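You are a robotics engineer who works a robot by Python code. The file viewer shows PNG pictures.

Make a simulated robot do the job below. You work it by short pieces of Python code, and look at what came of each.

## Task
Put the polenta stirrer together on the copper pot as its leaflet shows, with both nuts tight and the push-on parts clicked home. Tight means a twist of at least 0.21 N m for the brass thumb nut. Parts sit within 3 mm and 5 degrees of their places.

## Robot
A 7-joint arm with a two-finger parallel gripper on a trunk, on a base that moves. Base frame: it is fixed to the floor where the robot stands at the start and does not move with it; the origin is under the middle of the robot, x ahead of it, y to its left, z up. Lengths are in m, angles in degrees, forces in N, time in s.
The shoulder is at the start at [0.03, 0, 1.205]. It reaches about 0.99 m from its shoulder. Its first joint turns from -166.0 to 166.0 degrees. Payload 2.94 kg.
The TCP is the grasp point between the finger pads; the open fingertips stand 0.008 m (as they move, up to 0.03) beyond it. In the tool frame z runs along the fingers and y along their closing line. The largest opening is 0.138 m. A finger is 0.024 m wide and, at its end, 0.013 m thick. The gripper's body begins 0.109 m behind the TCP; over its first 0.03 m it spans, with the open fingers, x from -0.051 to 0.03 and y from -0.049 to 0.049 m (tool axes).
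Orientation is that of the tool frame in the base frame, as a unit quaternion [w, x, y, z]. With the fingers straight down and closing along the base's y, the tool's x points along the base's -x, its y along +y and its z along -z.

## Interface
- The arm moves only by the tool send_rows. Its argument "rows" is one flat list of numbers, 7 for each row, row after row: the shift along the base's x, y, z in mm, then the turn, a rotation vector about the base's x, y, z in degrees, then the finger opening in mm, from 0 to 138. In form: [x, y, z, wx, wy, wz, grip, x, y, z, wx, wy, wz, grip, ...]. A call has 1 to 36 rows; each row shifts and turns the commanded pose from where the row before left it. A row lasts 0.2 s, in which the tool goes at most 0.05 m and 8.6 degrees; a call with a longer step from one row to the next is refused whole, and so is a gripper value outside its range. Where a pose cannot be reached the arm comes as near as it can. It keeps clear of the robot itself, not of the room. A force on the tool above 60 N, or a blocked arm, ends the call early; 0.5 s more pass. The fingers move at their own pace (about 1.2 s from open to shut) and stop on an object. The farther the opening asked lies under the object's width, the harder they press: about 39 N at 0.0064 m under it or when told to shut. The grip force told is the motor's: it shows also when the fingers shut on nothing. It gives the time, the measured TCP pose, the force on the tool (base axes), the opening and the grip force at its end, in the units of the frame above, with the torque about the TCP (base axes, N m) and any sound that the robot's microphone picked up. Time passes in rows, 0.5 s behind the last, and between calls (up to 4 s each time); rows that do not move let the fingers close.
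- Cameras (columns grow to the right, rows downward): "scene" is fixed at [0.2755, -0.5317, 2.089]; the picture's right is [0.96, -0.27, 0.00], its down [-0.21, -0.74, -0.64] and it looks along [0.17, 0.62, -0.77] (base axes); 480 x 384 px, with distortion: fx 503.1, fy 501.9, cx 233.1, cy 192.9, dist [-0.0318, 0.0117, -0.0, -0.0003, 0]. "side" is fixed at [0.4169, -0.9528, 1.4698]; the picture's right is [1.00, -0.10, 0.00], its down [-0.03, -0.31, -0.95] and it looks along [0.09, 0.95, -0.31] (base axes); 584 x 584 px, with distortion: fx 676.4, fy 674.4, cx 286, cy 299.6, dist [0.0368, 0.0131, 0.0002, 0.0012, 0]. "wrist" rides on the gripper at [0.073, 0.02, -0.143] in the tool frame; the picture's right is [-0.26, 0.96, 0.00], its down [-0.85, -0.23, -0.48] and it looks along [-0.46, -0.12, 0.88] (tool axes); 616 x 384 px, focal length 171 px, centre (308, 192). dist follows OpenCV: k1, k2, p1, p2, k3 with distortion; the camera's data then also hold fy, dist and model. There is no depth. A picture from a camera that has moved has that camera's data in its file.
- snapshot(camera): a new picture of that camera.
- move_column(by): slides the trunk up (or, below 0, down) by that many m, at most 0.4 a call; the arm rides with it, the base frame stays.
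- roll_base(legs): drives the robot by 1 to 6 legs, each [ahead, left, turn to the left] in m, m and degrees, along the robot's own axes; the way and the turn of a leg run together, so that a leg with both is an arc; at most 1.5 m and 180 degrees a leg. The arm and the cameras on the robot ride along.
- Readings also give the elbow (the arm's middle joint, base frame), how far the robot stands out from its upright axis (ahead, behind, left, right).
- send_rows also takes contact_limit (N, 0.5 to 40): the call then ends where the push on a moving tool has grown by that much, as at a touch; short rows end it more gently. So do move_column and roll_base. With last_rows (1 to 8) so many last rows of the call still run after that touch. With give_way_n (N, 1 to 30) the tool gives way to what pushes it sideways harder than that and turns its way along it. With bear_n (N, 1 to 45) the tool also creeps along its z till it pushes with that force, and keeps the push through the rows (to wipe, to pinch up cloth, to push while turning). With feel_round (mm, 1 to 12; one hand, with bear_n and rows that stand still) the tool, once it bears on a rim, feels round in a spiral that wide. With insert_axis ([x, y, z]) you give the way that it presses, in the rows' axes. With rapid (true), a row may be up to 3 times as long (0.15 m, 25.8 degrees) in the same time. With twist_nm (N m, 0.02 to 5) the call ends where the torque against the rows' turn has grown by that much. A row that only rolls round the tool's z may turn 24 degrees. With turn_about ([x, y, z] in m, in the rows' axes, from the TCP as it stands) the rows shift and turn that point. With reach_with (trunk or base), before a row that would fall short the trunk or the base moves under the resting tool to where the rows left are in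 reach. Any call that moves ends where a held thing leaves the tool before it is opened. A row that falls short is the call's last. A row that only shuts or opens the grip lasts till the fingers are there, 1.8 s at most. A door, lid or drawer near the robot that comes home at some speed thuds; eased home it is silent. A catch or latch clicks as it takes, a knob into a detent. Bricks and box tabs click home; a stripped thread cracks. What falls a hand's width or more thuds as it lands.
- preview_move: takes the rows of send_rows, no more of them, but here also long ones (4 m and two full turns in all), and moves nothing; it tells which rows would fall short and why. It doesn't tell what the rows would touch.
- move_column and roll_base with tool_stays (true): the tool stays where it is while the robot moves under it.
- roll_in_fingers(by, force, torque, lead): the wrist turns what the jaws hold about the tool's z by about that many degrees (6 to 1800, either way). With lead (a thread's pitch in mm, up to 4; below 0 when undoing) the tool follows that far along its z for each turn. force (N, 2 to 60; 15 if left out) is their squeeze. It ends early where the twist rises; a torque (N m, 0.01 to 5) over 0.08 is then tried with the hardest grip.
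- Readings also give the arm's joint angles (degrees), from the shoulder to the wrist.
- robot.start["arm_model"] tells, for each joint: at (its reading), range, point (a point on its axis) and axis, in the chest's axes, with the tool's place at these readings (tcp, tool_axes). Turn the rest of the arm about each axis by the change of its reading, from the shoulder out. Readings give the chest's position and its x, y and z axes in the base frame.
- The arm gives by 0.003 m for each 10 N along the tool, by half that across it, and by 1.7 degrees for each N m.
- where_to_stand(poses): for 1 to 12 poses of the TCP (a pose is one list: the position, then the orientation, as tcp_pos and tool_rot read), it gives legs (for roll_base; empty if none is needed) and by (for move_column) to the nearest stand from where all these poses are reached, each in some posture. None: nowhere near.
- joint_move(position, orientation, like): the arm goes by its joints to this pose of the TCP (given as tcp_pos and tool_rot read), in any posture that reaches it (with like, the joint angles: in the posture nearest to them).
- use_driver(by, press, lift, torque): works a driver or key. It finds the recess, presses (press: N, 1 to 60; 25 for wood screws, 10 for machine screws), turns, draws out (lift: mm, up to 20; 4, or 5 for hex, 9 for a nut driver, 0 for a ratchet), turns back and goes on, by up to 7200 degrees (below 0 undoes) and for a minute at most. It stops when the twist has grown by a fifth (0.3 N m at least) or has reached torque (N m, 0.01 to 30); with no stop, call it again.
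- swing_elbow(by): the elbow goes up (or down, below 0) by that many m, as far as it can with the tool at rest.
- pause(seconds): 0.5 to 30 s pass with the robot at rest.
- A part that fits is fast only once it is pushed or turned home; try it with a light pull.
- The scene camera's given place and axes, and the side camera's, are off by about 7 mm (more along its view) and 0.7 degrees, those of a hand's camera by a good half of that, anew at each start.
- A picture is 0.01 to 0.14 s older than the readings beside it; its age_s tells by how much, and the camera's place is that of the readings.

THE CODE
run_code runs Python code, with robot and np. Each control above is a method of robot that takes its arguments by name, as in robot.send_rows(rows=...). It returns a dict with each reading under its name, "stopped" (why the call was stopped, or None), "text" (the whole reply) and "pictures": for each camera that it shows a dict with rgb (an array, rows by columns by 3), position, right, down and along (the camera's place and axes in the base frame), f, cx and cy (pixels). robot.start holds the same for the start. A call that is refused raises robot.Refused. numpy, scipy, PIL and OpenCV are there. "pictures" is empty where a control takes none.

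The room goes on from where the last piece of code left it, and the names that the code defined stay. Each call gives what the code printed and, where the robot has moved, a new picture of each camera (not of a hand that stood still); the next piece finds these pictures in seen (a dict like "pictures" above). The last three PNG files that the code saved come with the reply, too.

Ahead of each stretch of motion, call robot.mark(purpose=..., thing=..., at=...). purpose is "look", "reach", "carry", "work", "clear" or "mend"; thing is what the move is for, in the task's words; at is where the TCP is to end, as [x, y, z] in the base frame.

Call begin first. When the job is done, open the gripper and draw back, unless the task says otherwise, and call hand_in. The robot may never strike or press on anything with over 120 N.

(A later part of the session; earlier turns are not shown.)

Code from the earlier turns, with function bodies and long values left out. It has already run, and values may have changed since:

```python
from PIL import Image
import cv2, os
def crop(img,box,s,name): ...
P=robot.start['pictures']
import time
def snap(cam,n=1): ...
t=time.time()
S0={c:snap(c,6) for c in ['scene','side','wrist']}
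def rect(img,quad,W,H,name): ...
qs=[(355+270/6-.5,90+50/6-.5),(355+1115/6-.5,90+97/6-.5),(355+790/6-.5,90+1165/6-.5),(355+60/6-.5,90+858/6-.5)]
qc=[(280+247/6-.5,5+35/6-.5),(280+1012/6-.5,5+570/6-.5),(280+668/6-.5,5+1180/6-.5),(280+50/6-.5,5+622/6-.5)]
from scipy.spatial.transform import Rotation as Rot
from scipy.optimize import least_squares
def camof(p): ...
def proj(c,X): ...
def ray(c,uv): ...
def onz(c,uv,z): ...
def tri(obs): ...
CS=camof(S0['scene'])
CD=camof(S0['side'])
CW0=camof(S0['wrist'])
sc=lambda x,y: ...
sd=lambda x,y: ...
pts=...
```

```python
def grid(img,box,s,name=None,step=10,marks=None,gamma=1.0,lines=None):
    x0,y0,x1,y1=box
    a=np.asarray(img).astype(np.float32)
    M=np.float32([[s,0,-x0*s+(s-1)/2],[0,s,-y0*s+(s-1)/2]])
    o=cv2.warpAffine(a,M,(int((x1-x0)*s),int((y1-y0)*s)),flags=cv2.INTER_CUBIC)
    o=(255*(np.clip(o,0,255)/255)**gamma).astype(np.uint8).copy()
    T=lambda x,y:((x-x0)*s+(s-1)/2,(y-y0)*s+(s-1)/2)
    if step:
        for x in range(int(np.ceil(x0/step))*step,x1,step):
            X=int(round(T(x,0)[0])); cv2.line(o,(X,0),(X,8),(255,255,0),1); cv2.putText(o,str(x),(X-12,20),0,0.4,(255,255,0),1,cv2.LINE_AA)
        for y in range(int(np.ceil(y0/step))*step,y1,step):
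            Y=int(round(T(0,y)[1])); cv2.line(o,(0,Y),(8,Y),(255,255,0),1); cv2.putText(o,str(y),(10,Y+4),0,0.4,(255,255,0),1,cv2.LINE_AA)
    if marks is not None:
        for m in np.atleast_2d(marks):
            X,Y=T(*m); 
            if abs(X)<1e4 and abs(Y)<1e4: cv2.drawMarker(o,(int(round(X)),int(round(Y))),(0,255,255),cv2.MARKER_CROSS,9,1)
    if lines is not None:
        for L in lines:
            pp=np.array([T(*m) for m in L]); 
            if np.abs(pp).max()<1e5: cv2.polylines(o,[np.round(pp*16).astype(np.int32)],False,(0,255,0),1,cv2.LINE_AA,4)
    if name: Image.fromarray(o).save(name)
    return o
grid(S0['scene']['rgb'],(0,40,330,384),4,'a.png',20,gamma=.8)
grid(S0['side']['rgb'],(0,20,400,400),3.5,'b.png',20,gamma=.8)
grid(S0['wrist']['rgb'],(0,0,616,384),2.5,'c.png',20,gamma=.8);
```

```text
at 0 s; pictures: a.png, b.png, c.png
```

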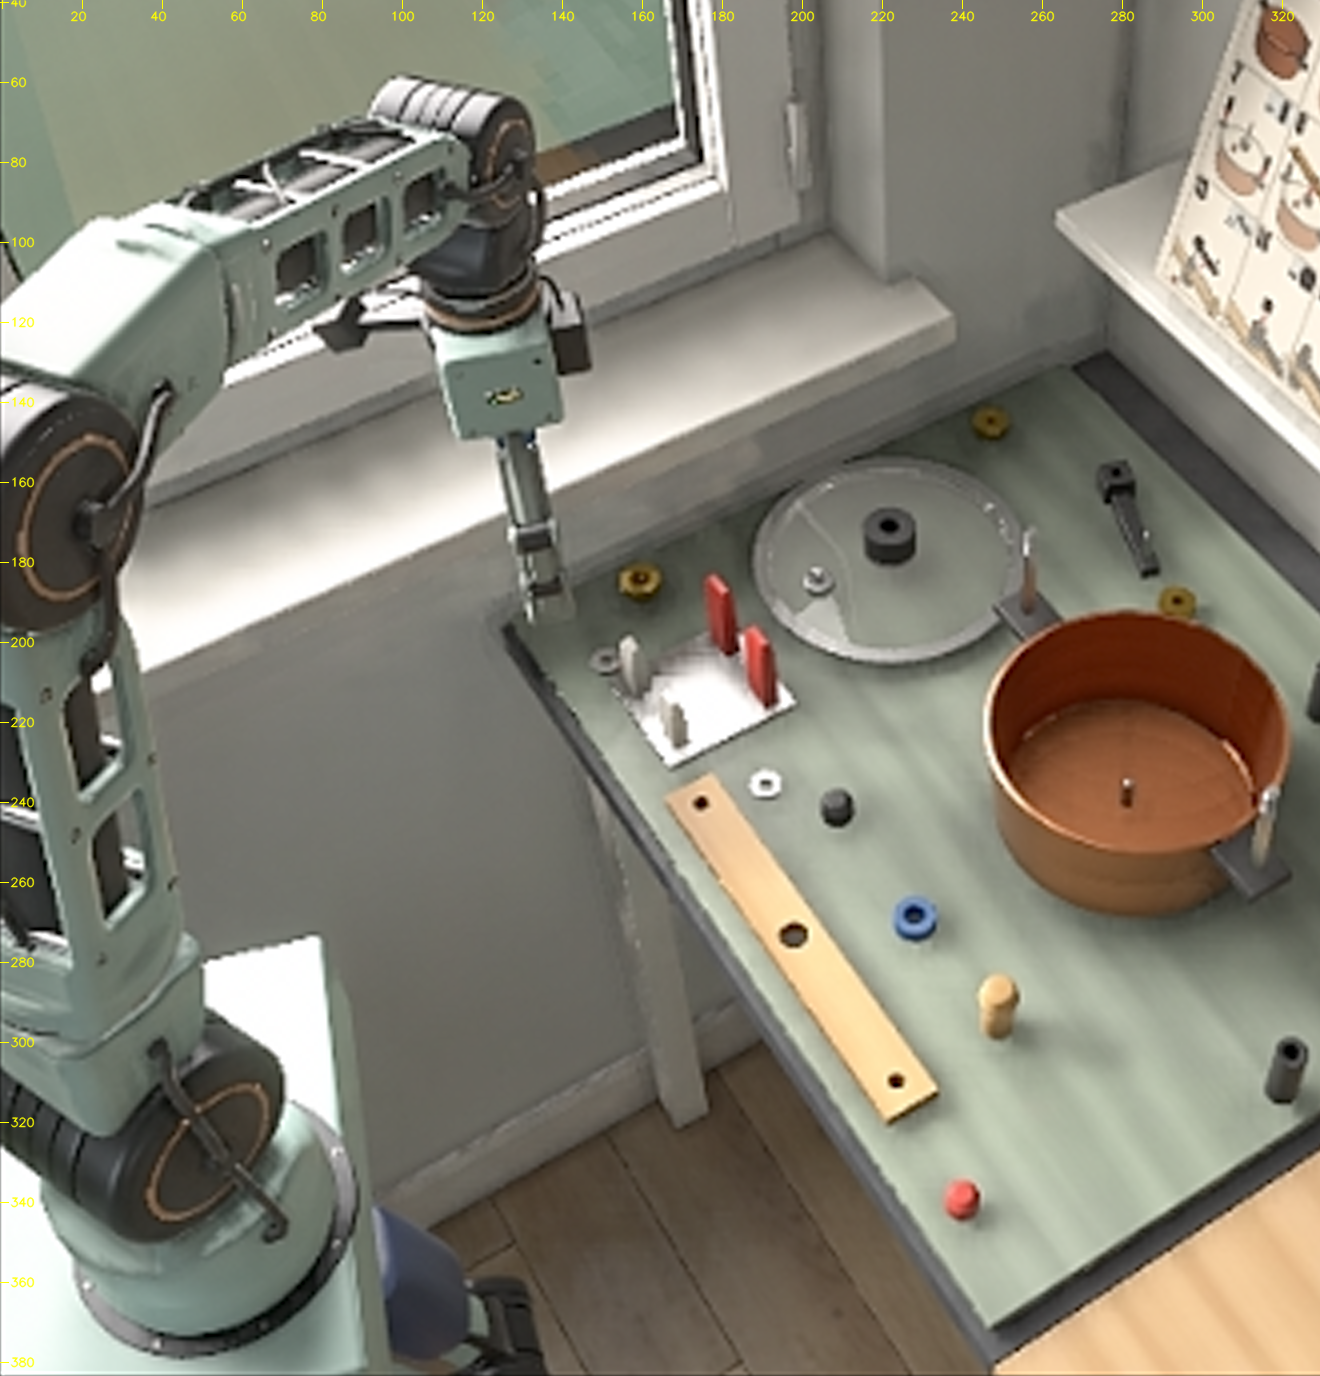

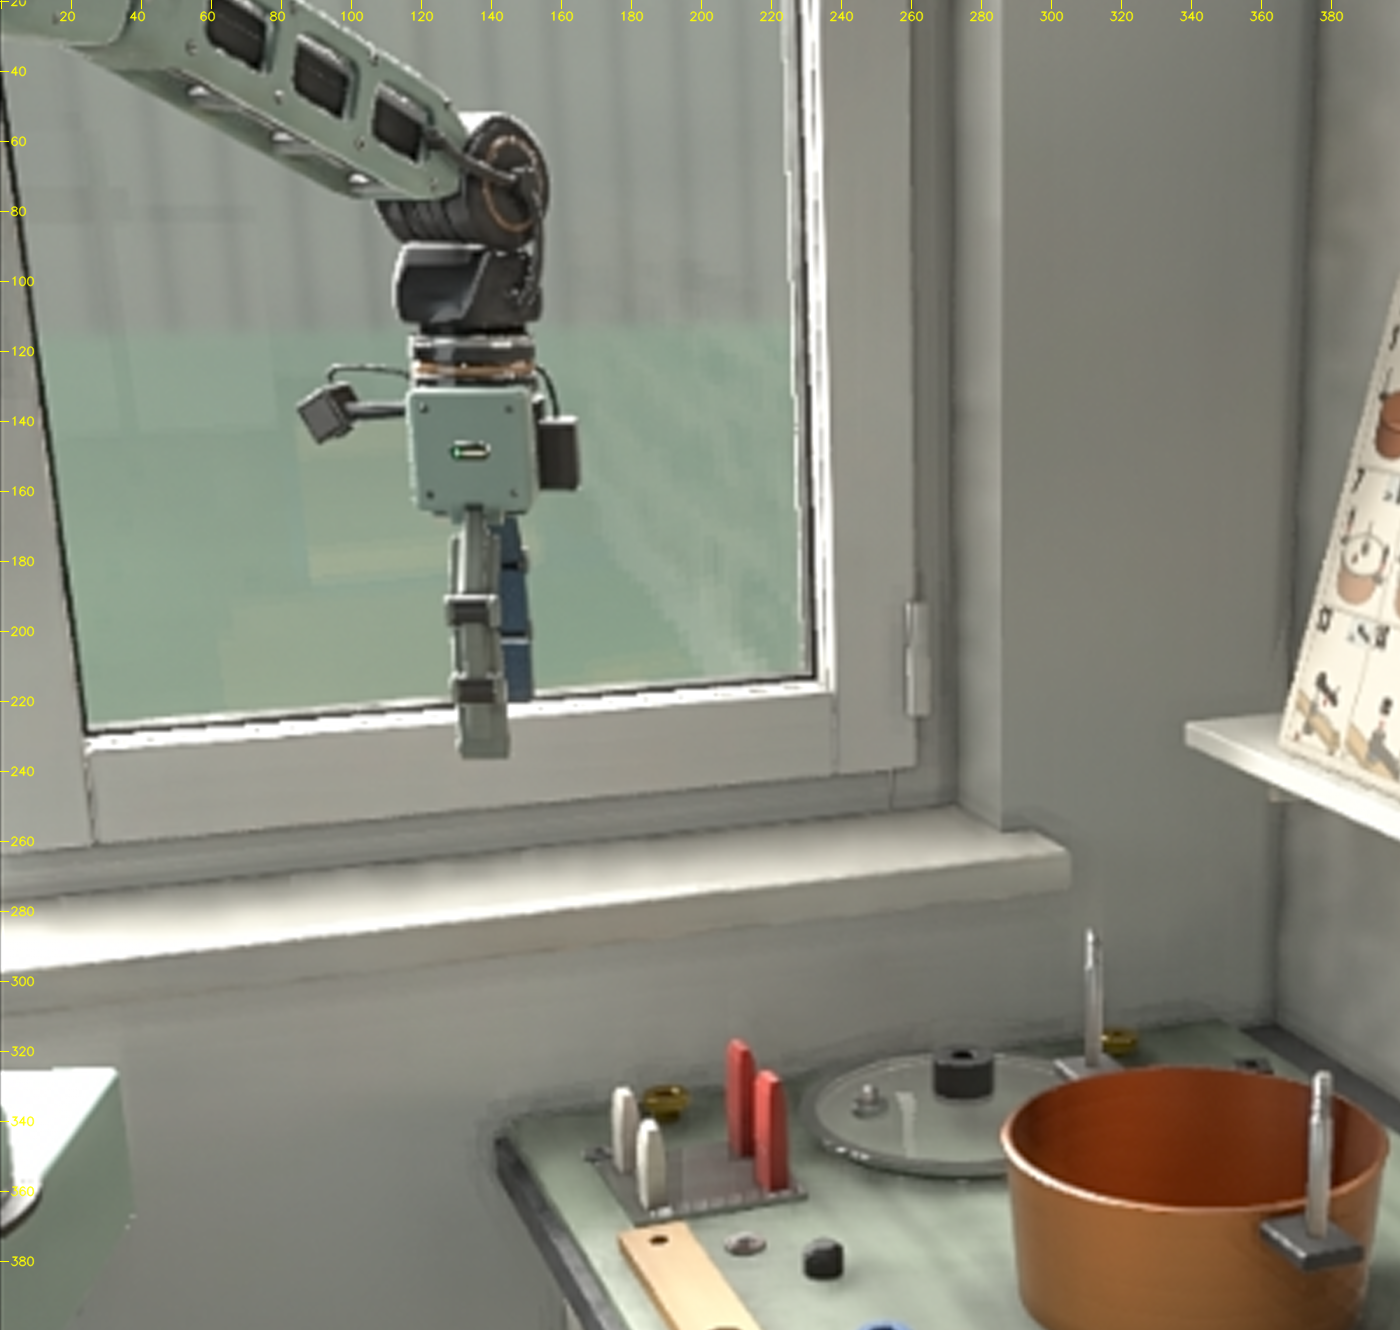

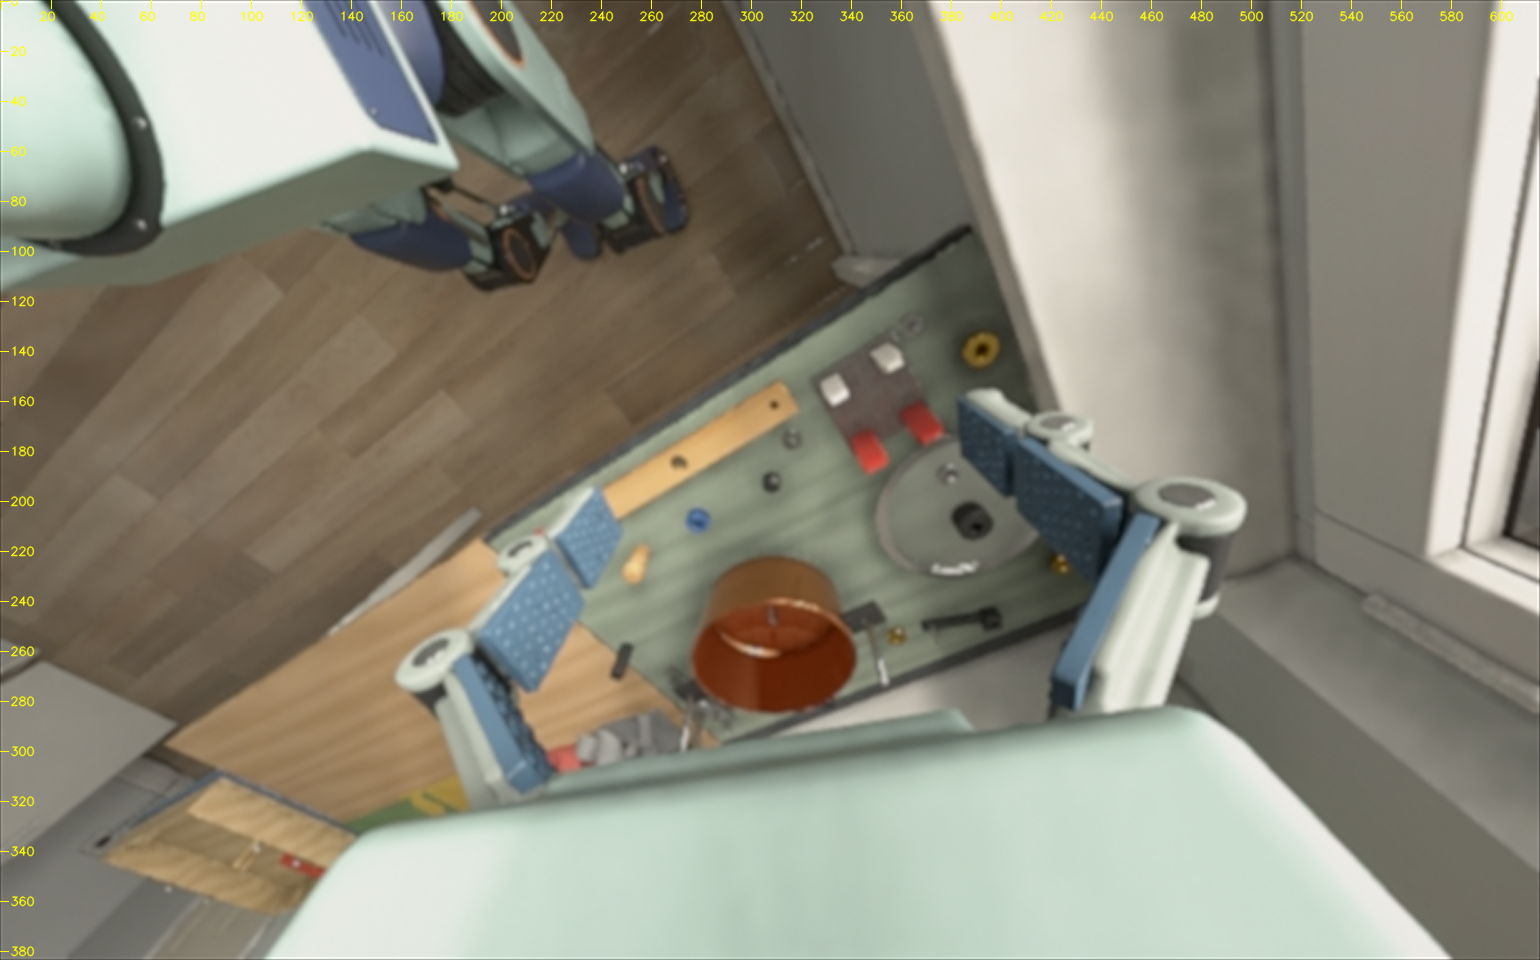

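```python
wr=lambda x,y:np.array([200+(x+.5)/5-.5,80+(y+.5)/5-.5])
wp={'brL':wr(548,410),'brC':wr(357,525),'blue':wr(395,643),'washer1':wr(583,477),'bush':wr(963,299),'lidhub':wr(953,652),'postL':wr(770,965),'blk':wr(543,568),'knob':wr(266,748),'crank':wr(985,840),'nip':wr(900,550)}
g=lambda x,y,x0,y0,s:np.array([x0+(x+.5)/s-.5,y0+(y+.5)/s-.5])
ex={'sillTop':(g(953,316,0,40,4),g(1069,851,0,20,3.5)),'sillBot':(g(955,342,0,40,4),g(1069,886,0,20,3.5)),'sillWall':(g(886,279,0,40,4),g(1002,830,0,20,3.5)),
'shelfTop':(g(1057,217,0,40,4),g(1186,724,0,20,3.5)),'tableBL':(g(1107,351,0,40,4),g(1276,1024,0,20,3.5)),'tableFL':(g(503,628,0,40,4),g(495,1138,0,20,3.5)),'trunk':(g(320,937,0,40,4),g(116,1070,0,20,3.5)),
'leafTL':(np.array(qc[0]),np.array(qs[0])),'leafTR':(np.array(qc[1]),np.array(qs[1])),'leafBR':(np.array(qc[2]),np.array(qs[2])),'leafBL':(np.array(qc[3]),np.array(qs[3]))}
wp['tableFL']=g(968,226,0,0,2.5); wp['trunk']=g(458,166,0,0,2.5)
allp={**pts,**ex}
def pert(c,d):
    c=dict(c); c['R']=Rot.from_rotvec(d[:3]).as_matrix()@c['R']; c['t']=c['t']+d[3:6]; return c
names=list(allp)
X0=np.array([tri([(CS,allp[k][0]),(CD,allp[k][1])])[0] for k in names])
def res(x):
    cs,cd,cw=pert(CS,x[:6]),pert(CD,x[6:12]),pert(CW0,x[12:18]); X=x[18:].reshape(-1,3); r=[]
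    for i,k in enumerate(names):
        s=1.0 if k.startswith('mat') or k in ex else .4
        r+=list((proj(cs,X[i])[0]-allp[k][0])/s)+list((proj(cd,X[i])[0]-allp[k][1])/s)
        if k in wp: r+=list((proj(cw,X[i])[0]-wp[k])/(s*1.3))
    r+=list(x[:3]/.007)+list(x[3:6]/.005)+list(x[6:9]/.007)+list(x[9:12]/.005)+list(x[12:15]/.004)+list(x[15:18]/.003)
    ix=names.index
    r+=[(X[ix('brL'),2]-X[ix('brR'),2])/.0005,(X[ix('postL'),2]-X[ix('postR'),2])/.0005,(X[ix('slv1'),2]-X[ix('slv2'),2])/.0005,(X[ix('matFR'),2]-X[ix('matBR'),2])/.001]
    return np.array(r)
o=least_squares(res,np.r_[np.zeros(18),X0.ravel()],loss='soft_l1',x_scale=.001)
print(o.x[:18].reshape(3,6),o.cost)
TH=np.radians(17.4); U=np.array([np.cos(TH),np.sin(TH),0]); V=np.array([-np.sin(TH),np.cos(TH),0])
X1=dict(zip(names,o.x[18:].reshape(-1,3)))
for k in names: print(k,X1[k],'uv',round(X1[k]@U,4),round(X1[k]@V,4))
CS1,CD1=pert(CS,o.x[:6]),pert(CD,o.x[6:12])
```

```text
[[-0.0025 -0.0012 -0.001   0.0044  0.0018 -0.0003]
 [ 0.0041 -0.0064  0.0001 -0.0002 -0.0016 -0.0057]
 [ 0.0005 -0.0011 -0.0001 -0.0012 -0.0001  0.0017]] 37.17761109165226
postL [0.6051 0.3672 1.0508] uv 0.6872 0.1694
postR [0.6835 0.113  1.051 ] uv 0.686 -0.0966
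shafttop [0.8129 0.0739 1.0816] uv 0.7978 -0.1725
brL [0.3462 0.3204 0.8818] uv 0.4262 0.2022
brC [0.3853 0.1929 0.8826] uv 0.4253 0.0689
brR [0.4246 0.068  0.8819] uv 0.4255 -0.062
blue [0.4704 0.1864 0.8839] uv 0.5046 0.0372
slv1 [0.8162 0.2831 0.9236] uv 0.8636 0.0261
slv2 [ 0.669  -0.0013  0.9237] uv 0.638 -0.2013
lidhub [0.5412 0.5168 0.9184] uv 0.671 0.3313
washer1 [0.3955 0.3298 0.8726] uv 0.476 0.1965
bush [0.3426 0.5431 0.8886] uv 0.4893 0.4159
nut1 [0.6635 0.6415 0.8829] uv 0.825 0.4138
crank [0.742  0.545  0.8933] uv 0.871 0.2981
matFR [ 0.4382 -0.0988  0.867 ] uv 0.3886 -0.2253
matBR [0.9524 0.0604 0.867 ] uv 0.9269 -0.2271
matBL [0.7513 0.6983 0.871 ] uv 0.9257 0.4417
matFL [0.238  0.5255 0.8808] uv 0.3842 0.4303
red [ 0.4439 -0.0195  0.8855] uv 0.4177 -0.1514
blk [0.4409 0.2929 0.887 ] uv 0.5083 0.1477
knob [0.5024 0.0953 0.9225] uv 0.5079 -0.0593
nip [0.4767 0.4972 0.9052] uv 0.6035 0.3319
r1 [0.394  0.4709 0.9479] uv 0.5168 0.3315
r2 [0.4124 0.4136 0.9477] uv 0.5172 0.2714
w1 [0.3215 0.4478 0.9282] uv 0.4407 0.3312
w2 [0.3396 0.382  0.9321] uv 0.4383 0.2629
sillTop [0.6238 0.621  1.0278] uv 0.7809 0.406
sillBot [0.6238 0.6167 1.0037] uv 0.7797 0.4019
sillWall [0.5831 0.6764 1.0294] uv 0.7587 0.4711
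shelfTop [0.7014 0.6086 1.1188] uv 0.8513 0.371
tableBL [0.7981 0.7214 0.8586] uv 0.9773 0.4497
tableFL [0.2289 0.547  0.8581] uv 0.382 0.4535
trunk [0.0996 0.1954 1.0351] uv 0.1534 0.1567
leafTL [0.8154 0.5418 1.4141] uv 0.9401 0.2731
leafTR [0.9397 0.1409 1.4135] uv 0.9388 -0.1465
leafBR [0.8727 0.1211 1.1208] uv 0.869 -0.1455
leafBL [0.7459 0.5218 1.123 ] uv 0.8678 0.2748
at 0 s; pictures: none, as the robot has not moved
```

```python
uv=lambda X:np.array([X@U,X@V,X[2]])
xy=lambda u,v,z:u*U+v*V+np.array([0,0,z])
CW1=pert(CW0,o.x[12:18])
print('resid',np.round(res(o.x)[np.abs(res(o.x))>1.5],1))
for nm,p,z in [('foot1',(200,110),0.05),('foot1b',(215,108),0.1),('foot2',(272,90),0.05),('legfoot',(335,108),0),('hip1',(185,105),.3),('hip2',(245,88),.3),('leg2a',(190,205),0),('leg2b',(130,255),0.8),('woodcorner',(66,298),.86),('woodcorner2',(192,215),.86)]:
    X=onz(CW1,p,z); print(nm,X,uv(X))
for nm,p,z in [('tleg',(171,321),0),('foot',(135,380),0.1),('skirt',(150,328),0)]:
    X=onz(CS1,p,z); print(nm,X,uv(X))
def quat(R): q=Rot.from_matrix(R).as_quat(); return [q[3],q[0],q[1],q[2]]
def Rq(q): return Rot.from_quat([q[1],q[2],q[3],q[0]]).as_matrix()
Rdown=np.diag([-1.,1,-1])
def Rz(a): return Rot.from_euler('z',a,degrees=True).as_matrix()
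def tool(yaw,pitch=0,roll=0):
    # yaw about base z (0: camera on robot's side); pitch>0 leans the body toward the camera side
    return Rz(yaw)@Rot.from_euler('y',-pitch,degrees=True).as_matrix()@Rot.from_euler('x',roll,degrees=True).as_matrix()@Rdown
poses=[list(xy(.798,-.1725,1.08))+quat(tool(17.4)),list(xy(.686,.036,1.2))+quat(tool(17.4)),list(xy(.864,.026,.93))+quat(tool(17.4,18)),list(xy(.86,.28,.9))+quat(tool(17.4,18)),list(xy(.825,.414,.9))+quat(tool(50,20)),
 list(xy(.418,-.151,.9))+quat(tool(17.4)),list(xy(.425,.07,.9))+quat(tool(17.4)),list(xy(.489,.416,.9))+quat(tool(107,28))]
r=robot.where_to_stand(poses=poses); print(r['text'])
grid(S0['side']['rgb'],(0,300,330,584),4,'a.png',20,gamma=.55)
grid(S0['wrist']['rgb'],(0,0,400,330),3.5,'b.png',20,gamma=.6);
```

```text
resid [-2.4 -2.8  2.  -6.2  6.4  4.7 -2.  -6.9]
foot1 [ 0.068  -0.3697  0.05  ] [-0.0457 -0.3731  0.05  ]
foot1b [ 0.0881 -0.2406  0.1   ] [ 0.0121 -0.256   0.1   ]
foot2 [0.0862 0.1463 0.05  ] [0.126  0.1138 0.05  ]
legfoot [0.3005 0.528  0.    ] [0.4446 0.414  0.    ]
hip1 [ 0.0501 -0.294   0.3   ] [-0.0401 -0.2955  0.3   ]
hip2 [0.0627 0.0545 0.3   ] [0.0761 0.0333 0.3   ]
leg2a [ 0.7468 -0.9297  0.    ] [ 0.4346 -1.1105  0.    ]
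leg2b [ 0.5834 -0.5775  0.8   ] [ 0.384  -0.7256  0.8   ]
woodcorner [ 0.7064 -0.9906  0.86  ] [ 0.3778 -1.1565  0.86  ]
woodcorner2 [ 0.4325 -0.1214  0.86  ] [ 0.3764 -0.2452  0.86  ]
tleg [0.2888 0.5155 0.    ] [0.4297 0.4055 0.    ]
foot [0.1012 0.2559 0.1   ] [0.1731 0.2139 0.1   ]
skirt [0.1924 0.5077 0.    ] [0.3354 0.4269 0.    ]
legs: [[0.225, 0.0, 0.0], [0.0, 0.0, 60.0]]
by: -0.2
at 0 s; pictures: scene, wrist, side, a.png, b.png
```

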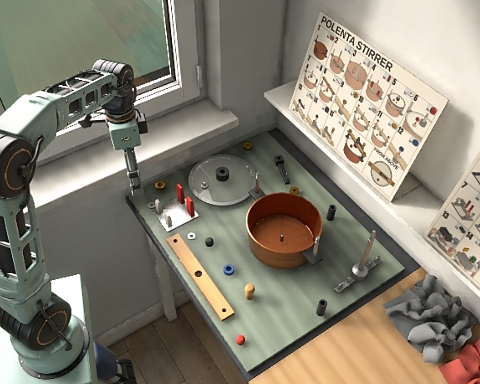

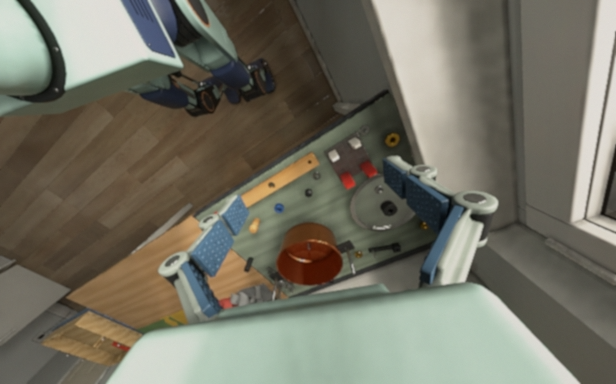

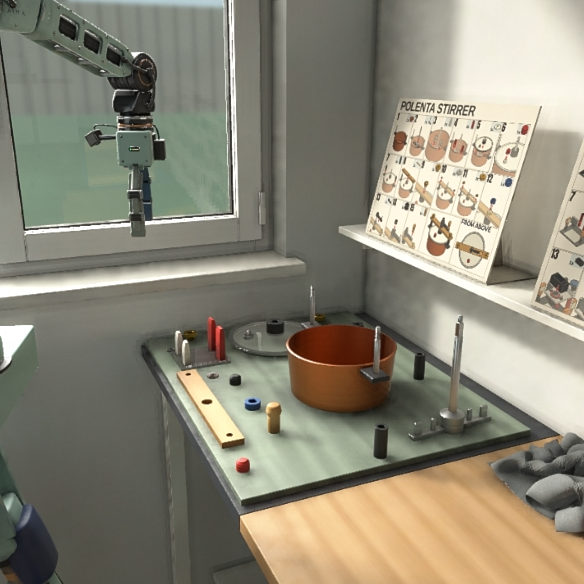

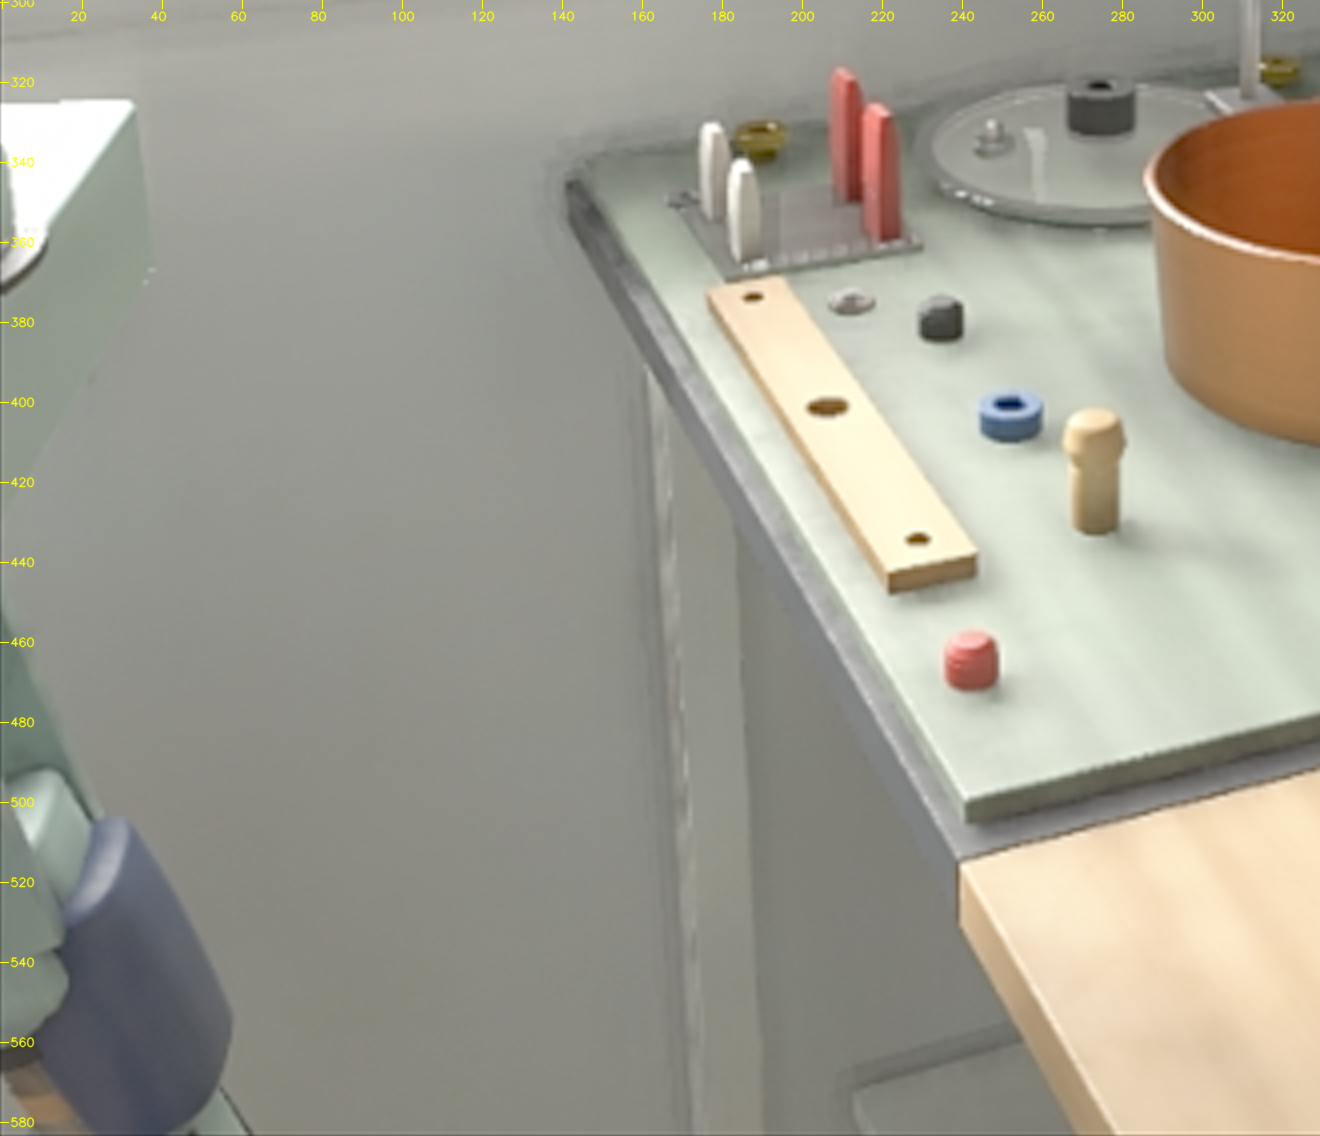

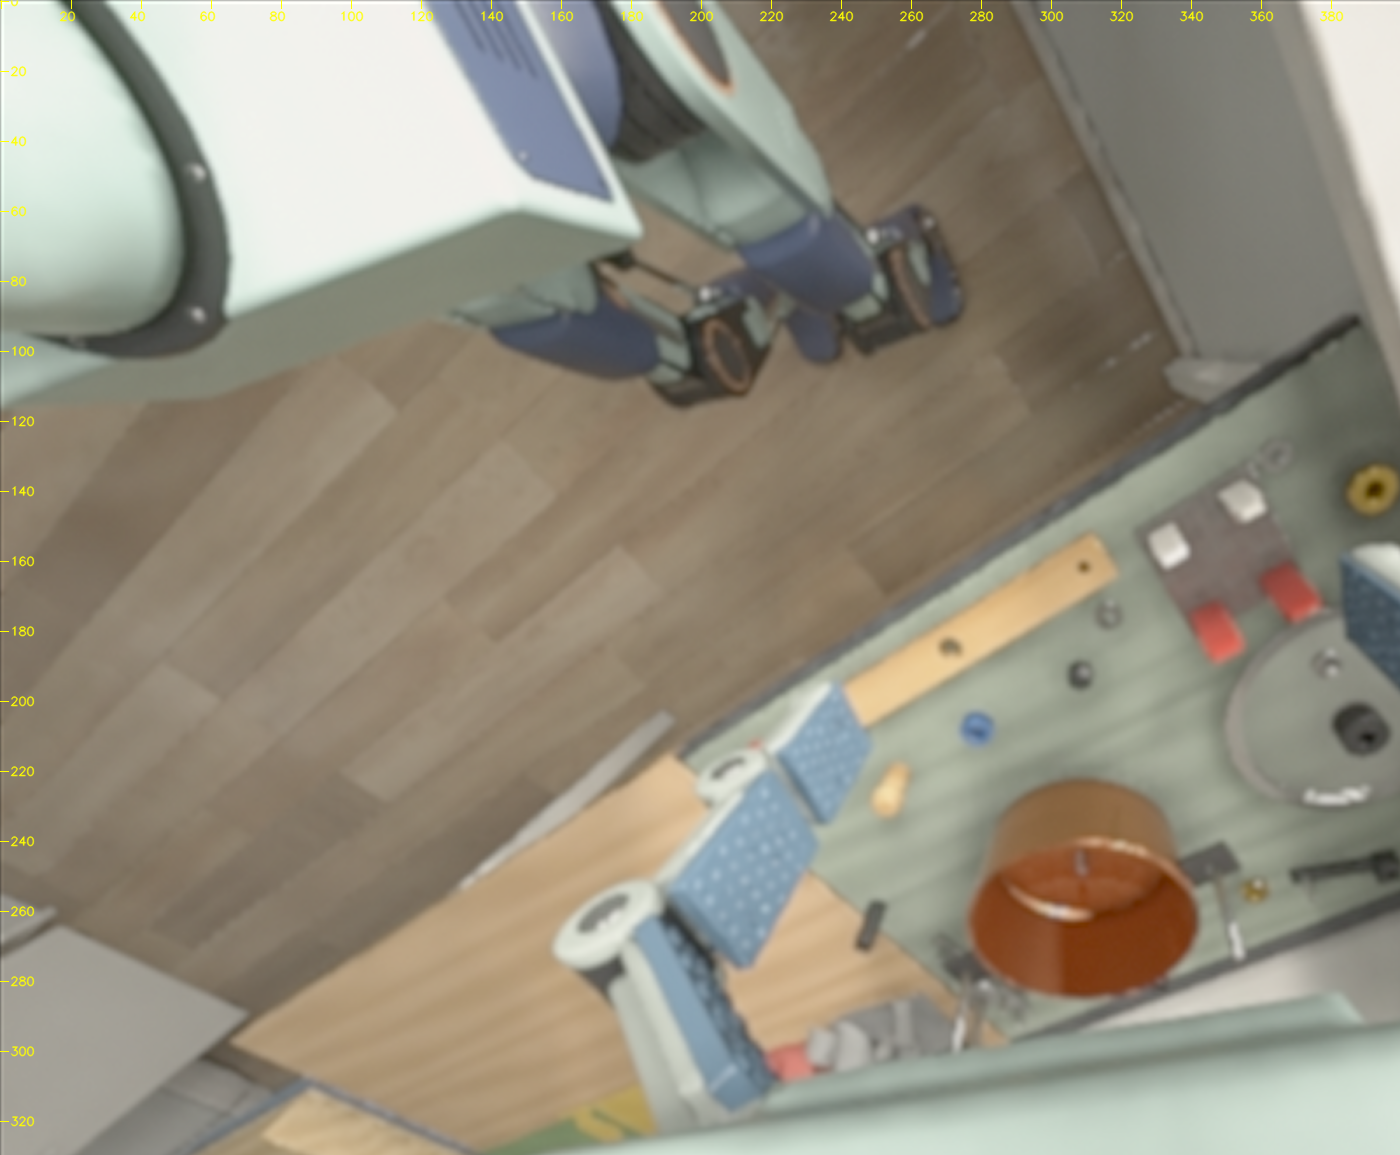

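```python
LOG=[]; VIEWS=[]
def show(r,keys=('stopped','clock','tcp_pos','tool_rot','force','ft_torque','grip_width','gripper_force','joint angles','chest position')):
    print(' | '.join(f"{k}: {r.get(k)}" for k in keys))
    known=('clock','tcp_pos','tool_rot','force','ft_torque','grip_width','gripper_force','joint angles','elbow','trunk travel','robot x','stands out','chest ')
    ext=[l for l in r['text'].split('\n') if not l.startswith(known)]
    if ext: print('   >>',' / '.join(ext))
def note(r):
    global last
    last=r; LOG.append({k:v for k,v in r.items() if k!='pictures'}); return r
VIEWS.append(dict(name='start',r={k:v for k,v in robot.start.items() if k!='pictures'},wrist=S0['wrist'],side=S0['side'],scene=S0['scene']))
tgt=xy(.165,.06,0)[:2]; th=TH
Vm=np.array([[np.sin(th)/th,-(1-np.cos(th))/th],[(1-np.cos(th))/th,np.sin(th)/th]])
al=np.linalg.solve(Vm,tgt); print(tgt,al)
robot.mark(purpose='reach',thing='stirrer shaft with paddle arm',at=[0.2713,0.3354,1.1947])
r=note(robot.roll_base(legs=[[float(al[0]),float(al[1]),17.4]],tool_stays=True)); print(r['text'])
print({k:{a:b for a,b in v.items() if a!='rgb'} for k,v in r['pictures'].items() if k=='wrist'})
```

```text
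[0.1395 0.1066] [0.1546 0.0846]
clock: 0.5
tcp_pos: [0.2713, 0.3353, 1.1947]
tool_rot: [0.0, 0.0, 1.0, 0.001]
force: [-0.7, 0.0, 0.8]
ft_torque: [0.0, 0.01, 0.0]
grip_width: 0.1381
gripper_force: 0.1
joint angles: [-41.1, 6.7, 14.2, 104.2, -1.8, 69.4, 55.8]
elbow: [0.0824, 0.0532, 1.5603]
trunk travel left (down, up): [-0.425, 0.029]
robot x, y, heading: [-0.0023, 0.0018, 0.0]
stands out: [0.323, 0.283, 0.429, 0.283]
chest position: [0.0003, -0.0002, 1.2052]
chest axes: [[1.0, 0.0, 0.0], [0.0, 1.0, 0.0], [0.0, 0.0, 1.0]]
cut short: leg 1
{}
at 1 s; pictures: scene, wrist, side
```

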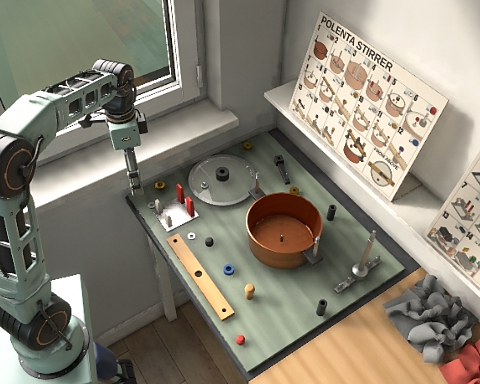

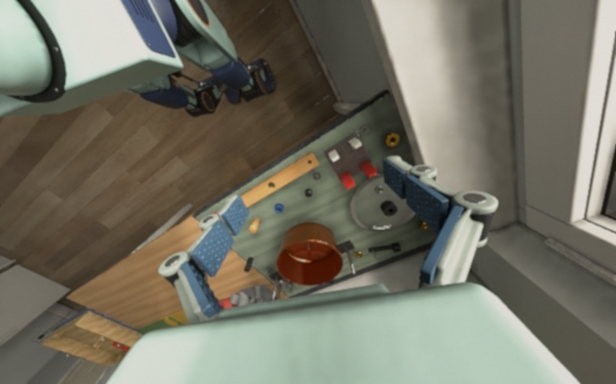

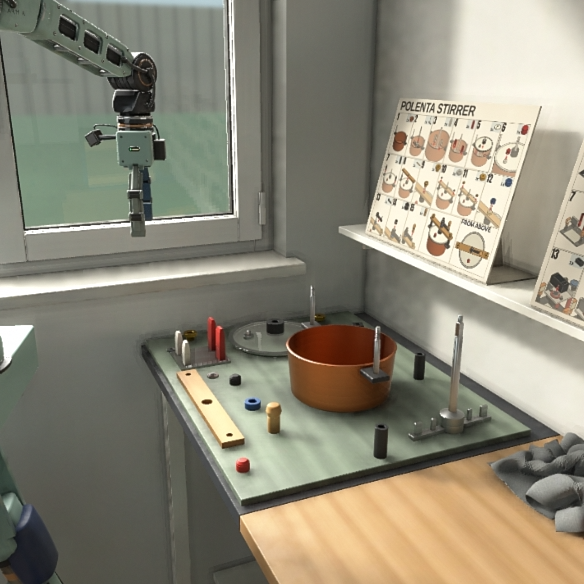

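```python
print({k:v for k,v in r.items() if k not in('text','pictures')})
def rows_to(p0,R0,p1,R1,g,n=1):
    d=(np.array(p1)-p0)*1000/n; w=np.degrees(Rot.from_matrix(R1@R0.T).as_rotvec())/n
    return [float(x) for x in list(d)+list(w)+[g]]*n
p0=np.array(r['tcp_pos']);R0=Rq(r['tool_rot'])
# the same motion of the tool, as the robot would see it
pb=Rz(-17.4)@(p0-np.r_[tgt,0]); print(pb)
print(robot.preview_move(rows=rows_to(p0,R0,pb,Rz(-17.4)@R0,138,6))['text'])
```

```text
{'stopped': None, 'clock': 0.5, 'tcp_pos': [0.2713, 0.3353, 1.1947], 'tool_rot': [0.0, 0.0, 1.0, 0.001], 'force': [-0.7, 0.0, 0.8], 'ft_torque': [0.0, 0.01, 0.0], 'grip_width': 0.1381, 'gripper_force': 0.1, 'joint angles': [-41.1, 6.7, 14.2, 104.2, -1.8, 69.4, 55.8], 'elbow': [0.0824, 0.0532, 1.5603], 'trunk travel left (down, up)': [-0.425, 0.029], 'robot x, y, heading': [-0.0023, 0.0018, 0.0], 'stands out': [0.323, 0.283, 0.429, 0.283], 'chest position': [0.0003, -0.0002, 1.2052], 'chest axes': [[1.0, 0.0, 0.0], [0.0, 1.0, 0.0], [0.0, 0.0, 1.0]], 'cut short': 'leg 1'}
[0.1942 0.1788 1.1947]
every row is in reach
at 1 s; pictures: scene, wrist, side
```

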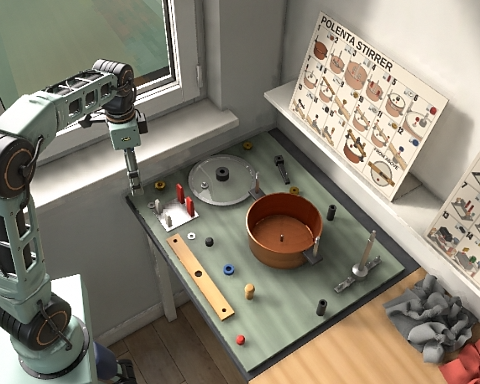

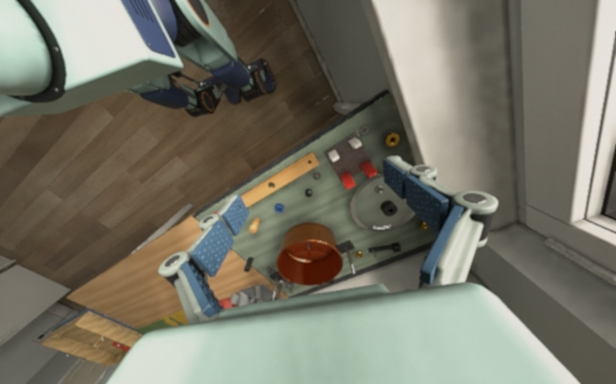

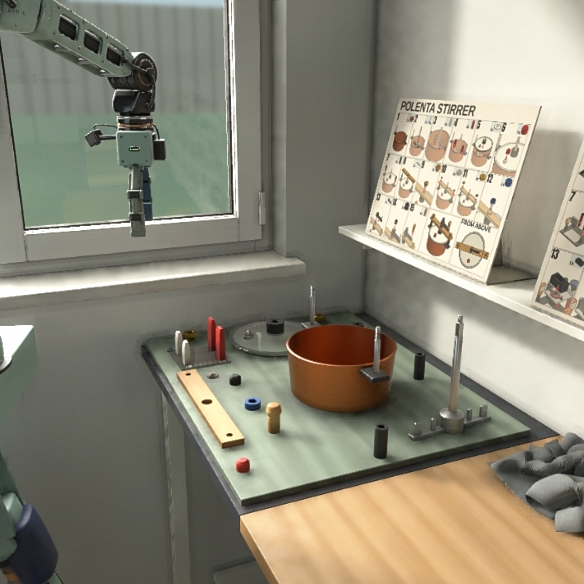

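```python
tgt=xy(.168,.03,0)[:2]
al=np.linalg.solve(Vm,tgt); print(tgt,al)
pe=Rz(17.4)@p0+np.r_[tgt,0]
robot.mark(purpose='reach',thing='stirrer shaft with paddle arm',at=[float(x) for x in pe])
r=note(robot.roll_base(legs=[[float(al[0]),float(al[1]),17.4]])); print(r['text'])
```

```text
[0.1513 0.0789] [0.1622 0.0553]
clock: 3.2
tcp_pos: [0.3128, 0.4796, 1.1947]
tool_rot: [0.0, -0.149, 0.989, 0.0]
force: [-0.3, 0.1, 0.0]
ft_torque: [-0.03, -0.01, 0.0]
grip_width: 0.1381
gripper_force: 0.1
joint angles: [-28.3, 7.3, 28.2, 104.2, -3.7, 69.4, 57.7]
elbow: [0.2205, 0.1513, 1.5563]
trunk travel left (down, up): [-0.425, 0.028]
robot x, y, heading: [0.1507, 0.0769, 17.4]
stands out: [0.324, 0.283, 0.429, 0.283]
chest position: [0.1503, 0.0772, 1.2048]
chest axes: [[0.9552, 0.2961, -0.0003], [-0.2961, 0.9552, -0.0001], [0.0002, 0.0002, 1.0]]
at 3 s; pictures: scene, wrist, side
```

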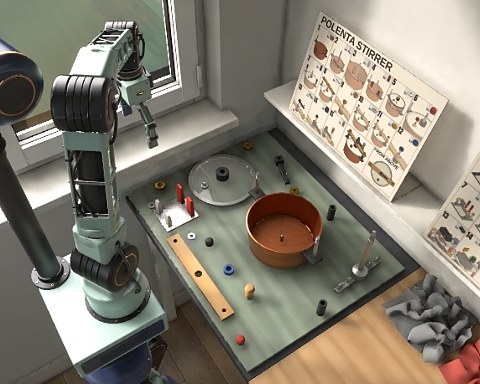

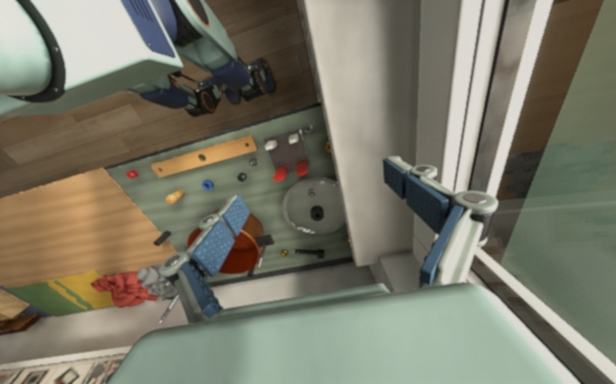

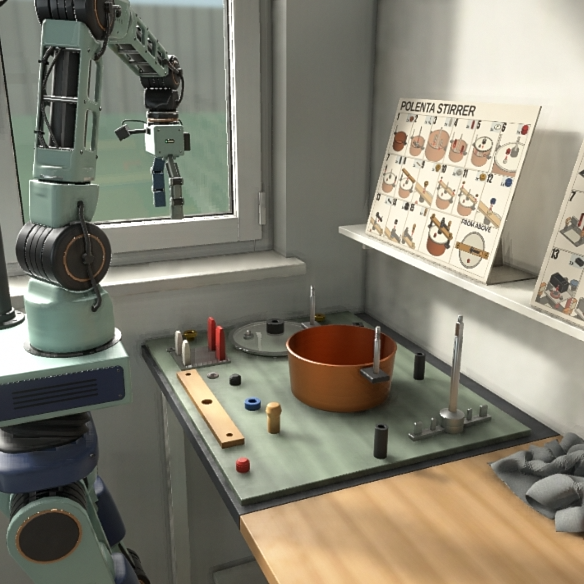

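```python
import pickle
def view(name,nw=6,fixed=True):
    v=dict(name=name,r={k:x for k,x in last.items() if k!='pictures'})
    v['wrist']=snap('wrist',nw)
    if fixed:
        v['side']=snap('side',1); v['scene']=snap('scene',1)
    for c in ('wrist','side','scene'):
        if c in v: v[c].pop('raw',None)
    VIEWS.append(v); 
    pickle.dump(VIEWS,open('views.pkl','wb'))
    return v
v=view('stand')
for v in VIEWS:
    c=camof(v['wrist']); R=Rq(v['r']['tool_rot']); p=np.array(v['r']['tcp_pos'])
    print(R.T@(c['t']-p), (c['R']@R).ravel())
rr=robot.snapshot(camera='wrist'); print(rr.keys()); print(rr['text'])
grid(VIEWS[-1]['wrist']['mean'],(110,100,370,300),5.5,'a.png',10,gamma=.8)
grid(VIEWS[-1]['side']['mean'],(100,80,240,230),7,'b.png',10,gamma=.8);
```

```text
[ 0.0722  0.0218 -0.1441] [-0.2617  0.9651  0.0018 -0.8481 -0.2291 -0.4777 -0.4606 -0.1265  0.8785]
[ 0.0749  0.0202 -0.1439] [-0.2613  0.9653 -0.0004 -0.8487 -0.2299 -0.4763 -0.4599 -0.1241  0.8793]
dict_keys(['stopped', 'text', 'taken', 'pictures'])
taken
at 3 s; pictures: a.png, b.png
```

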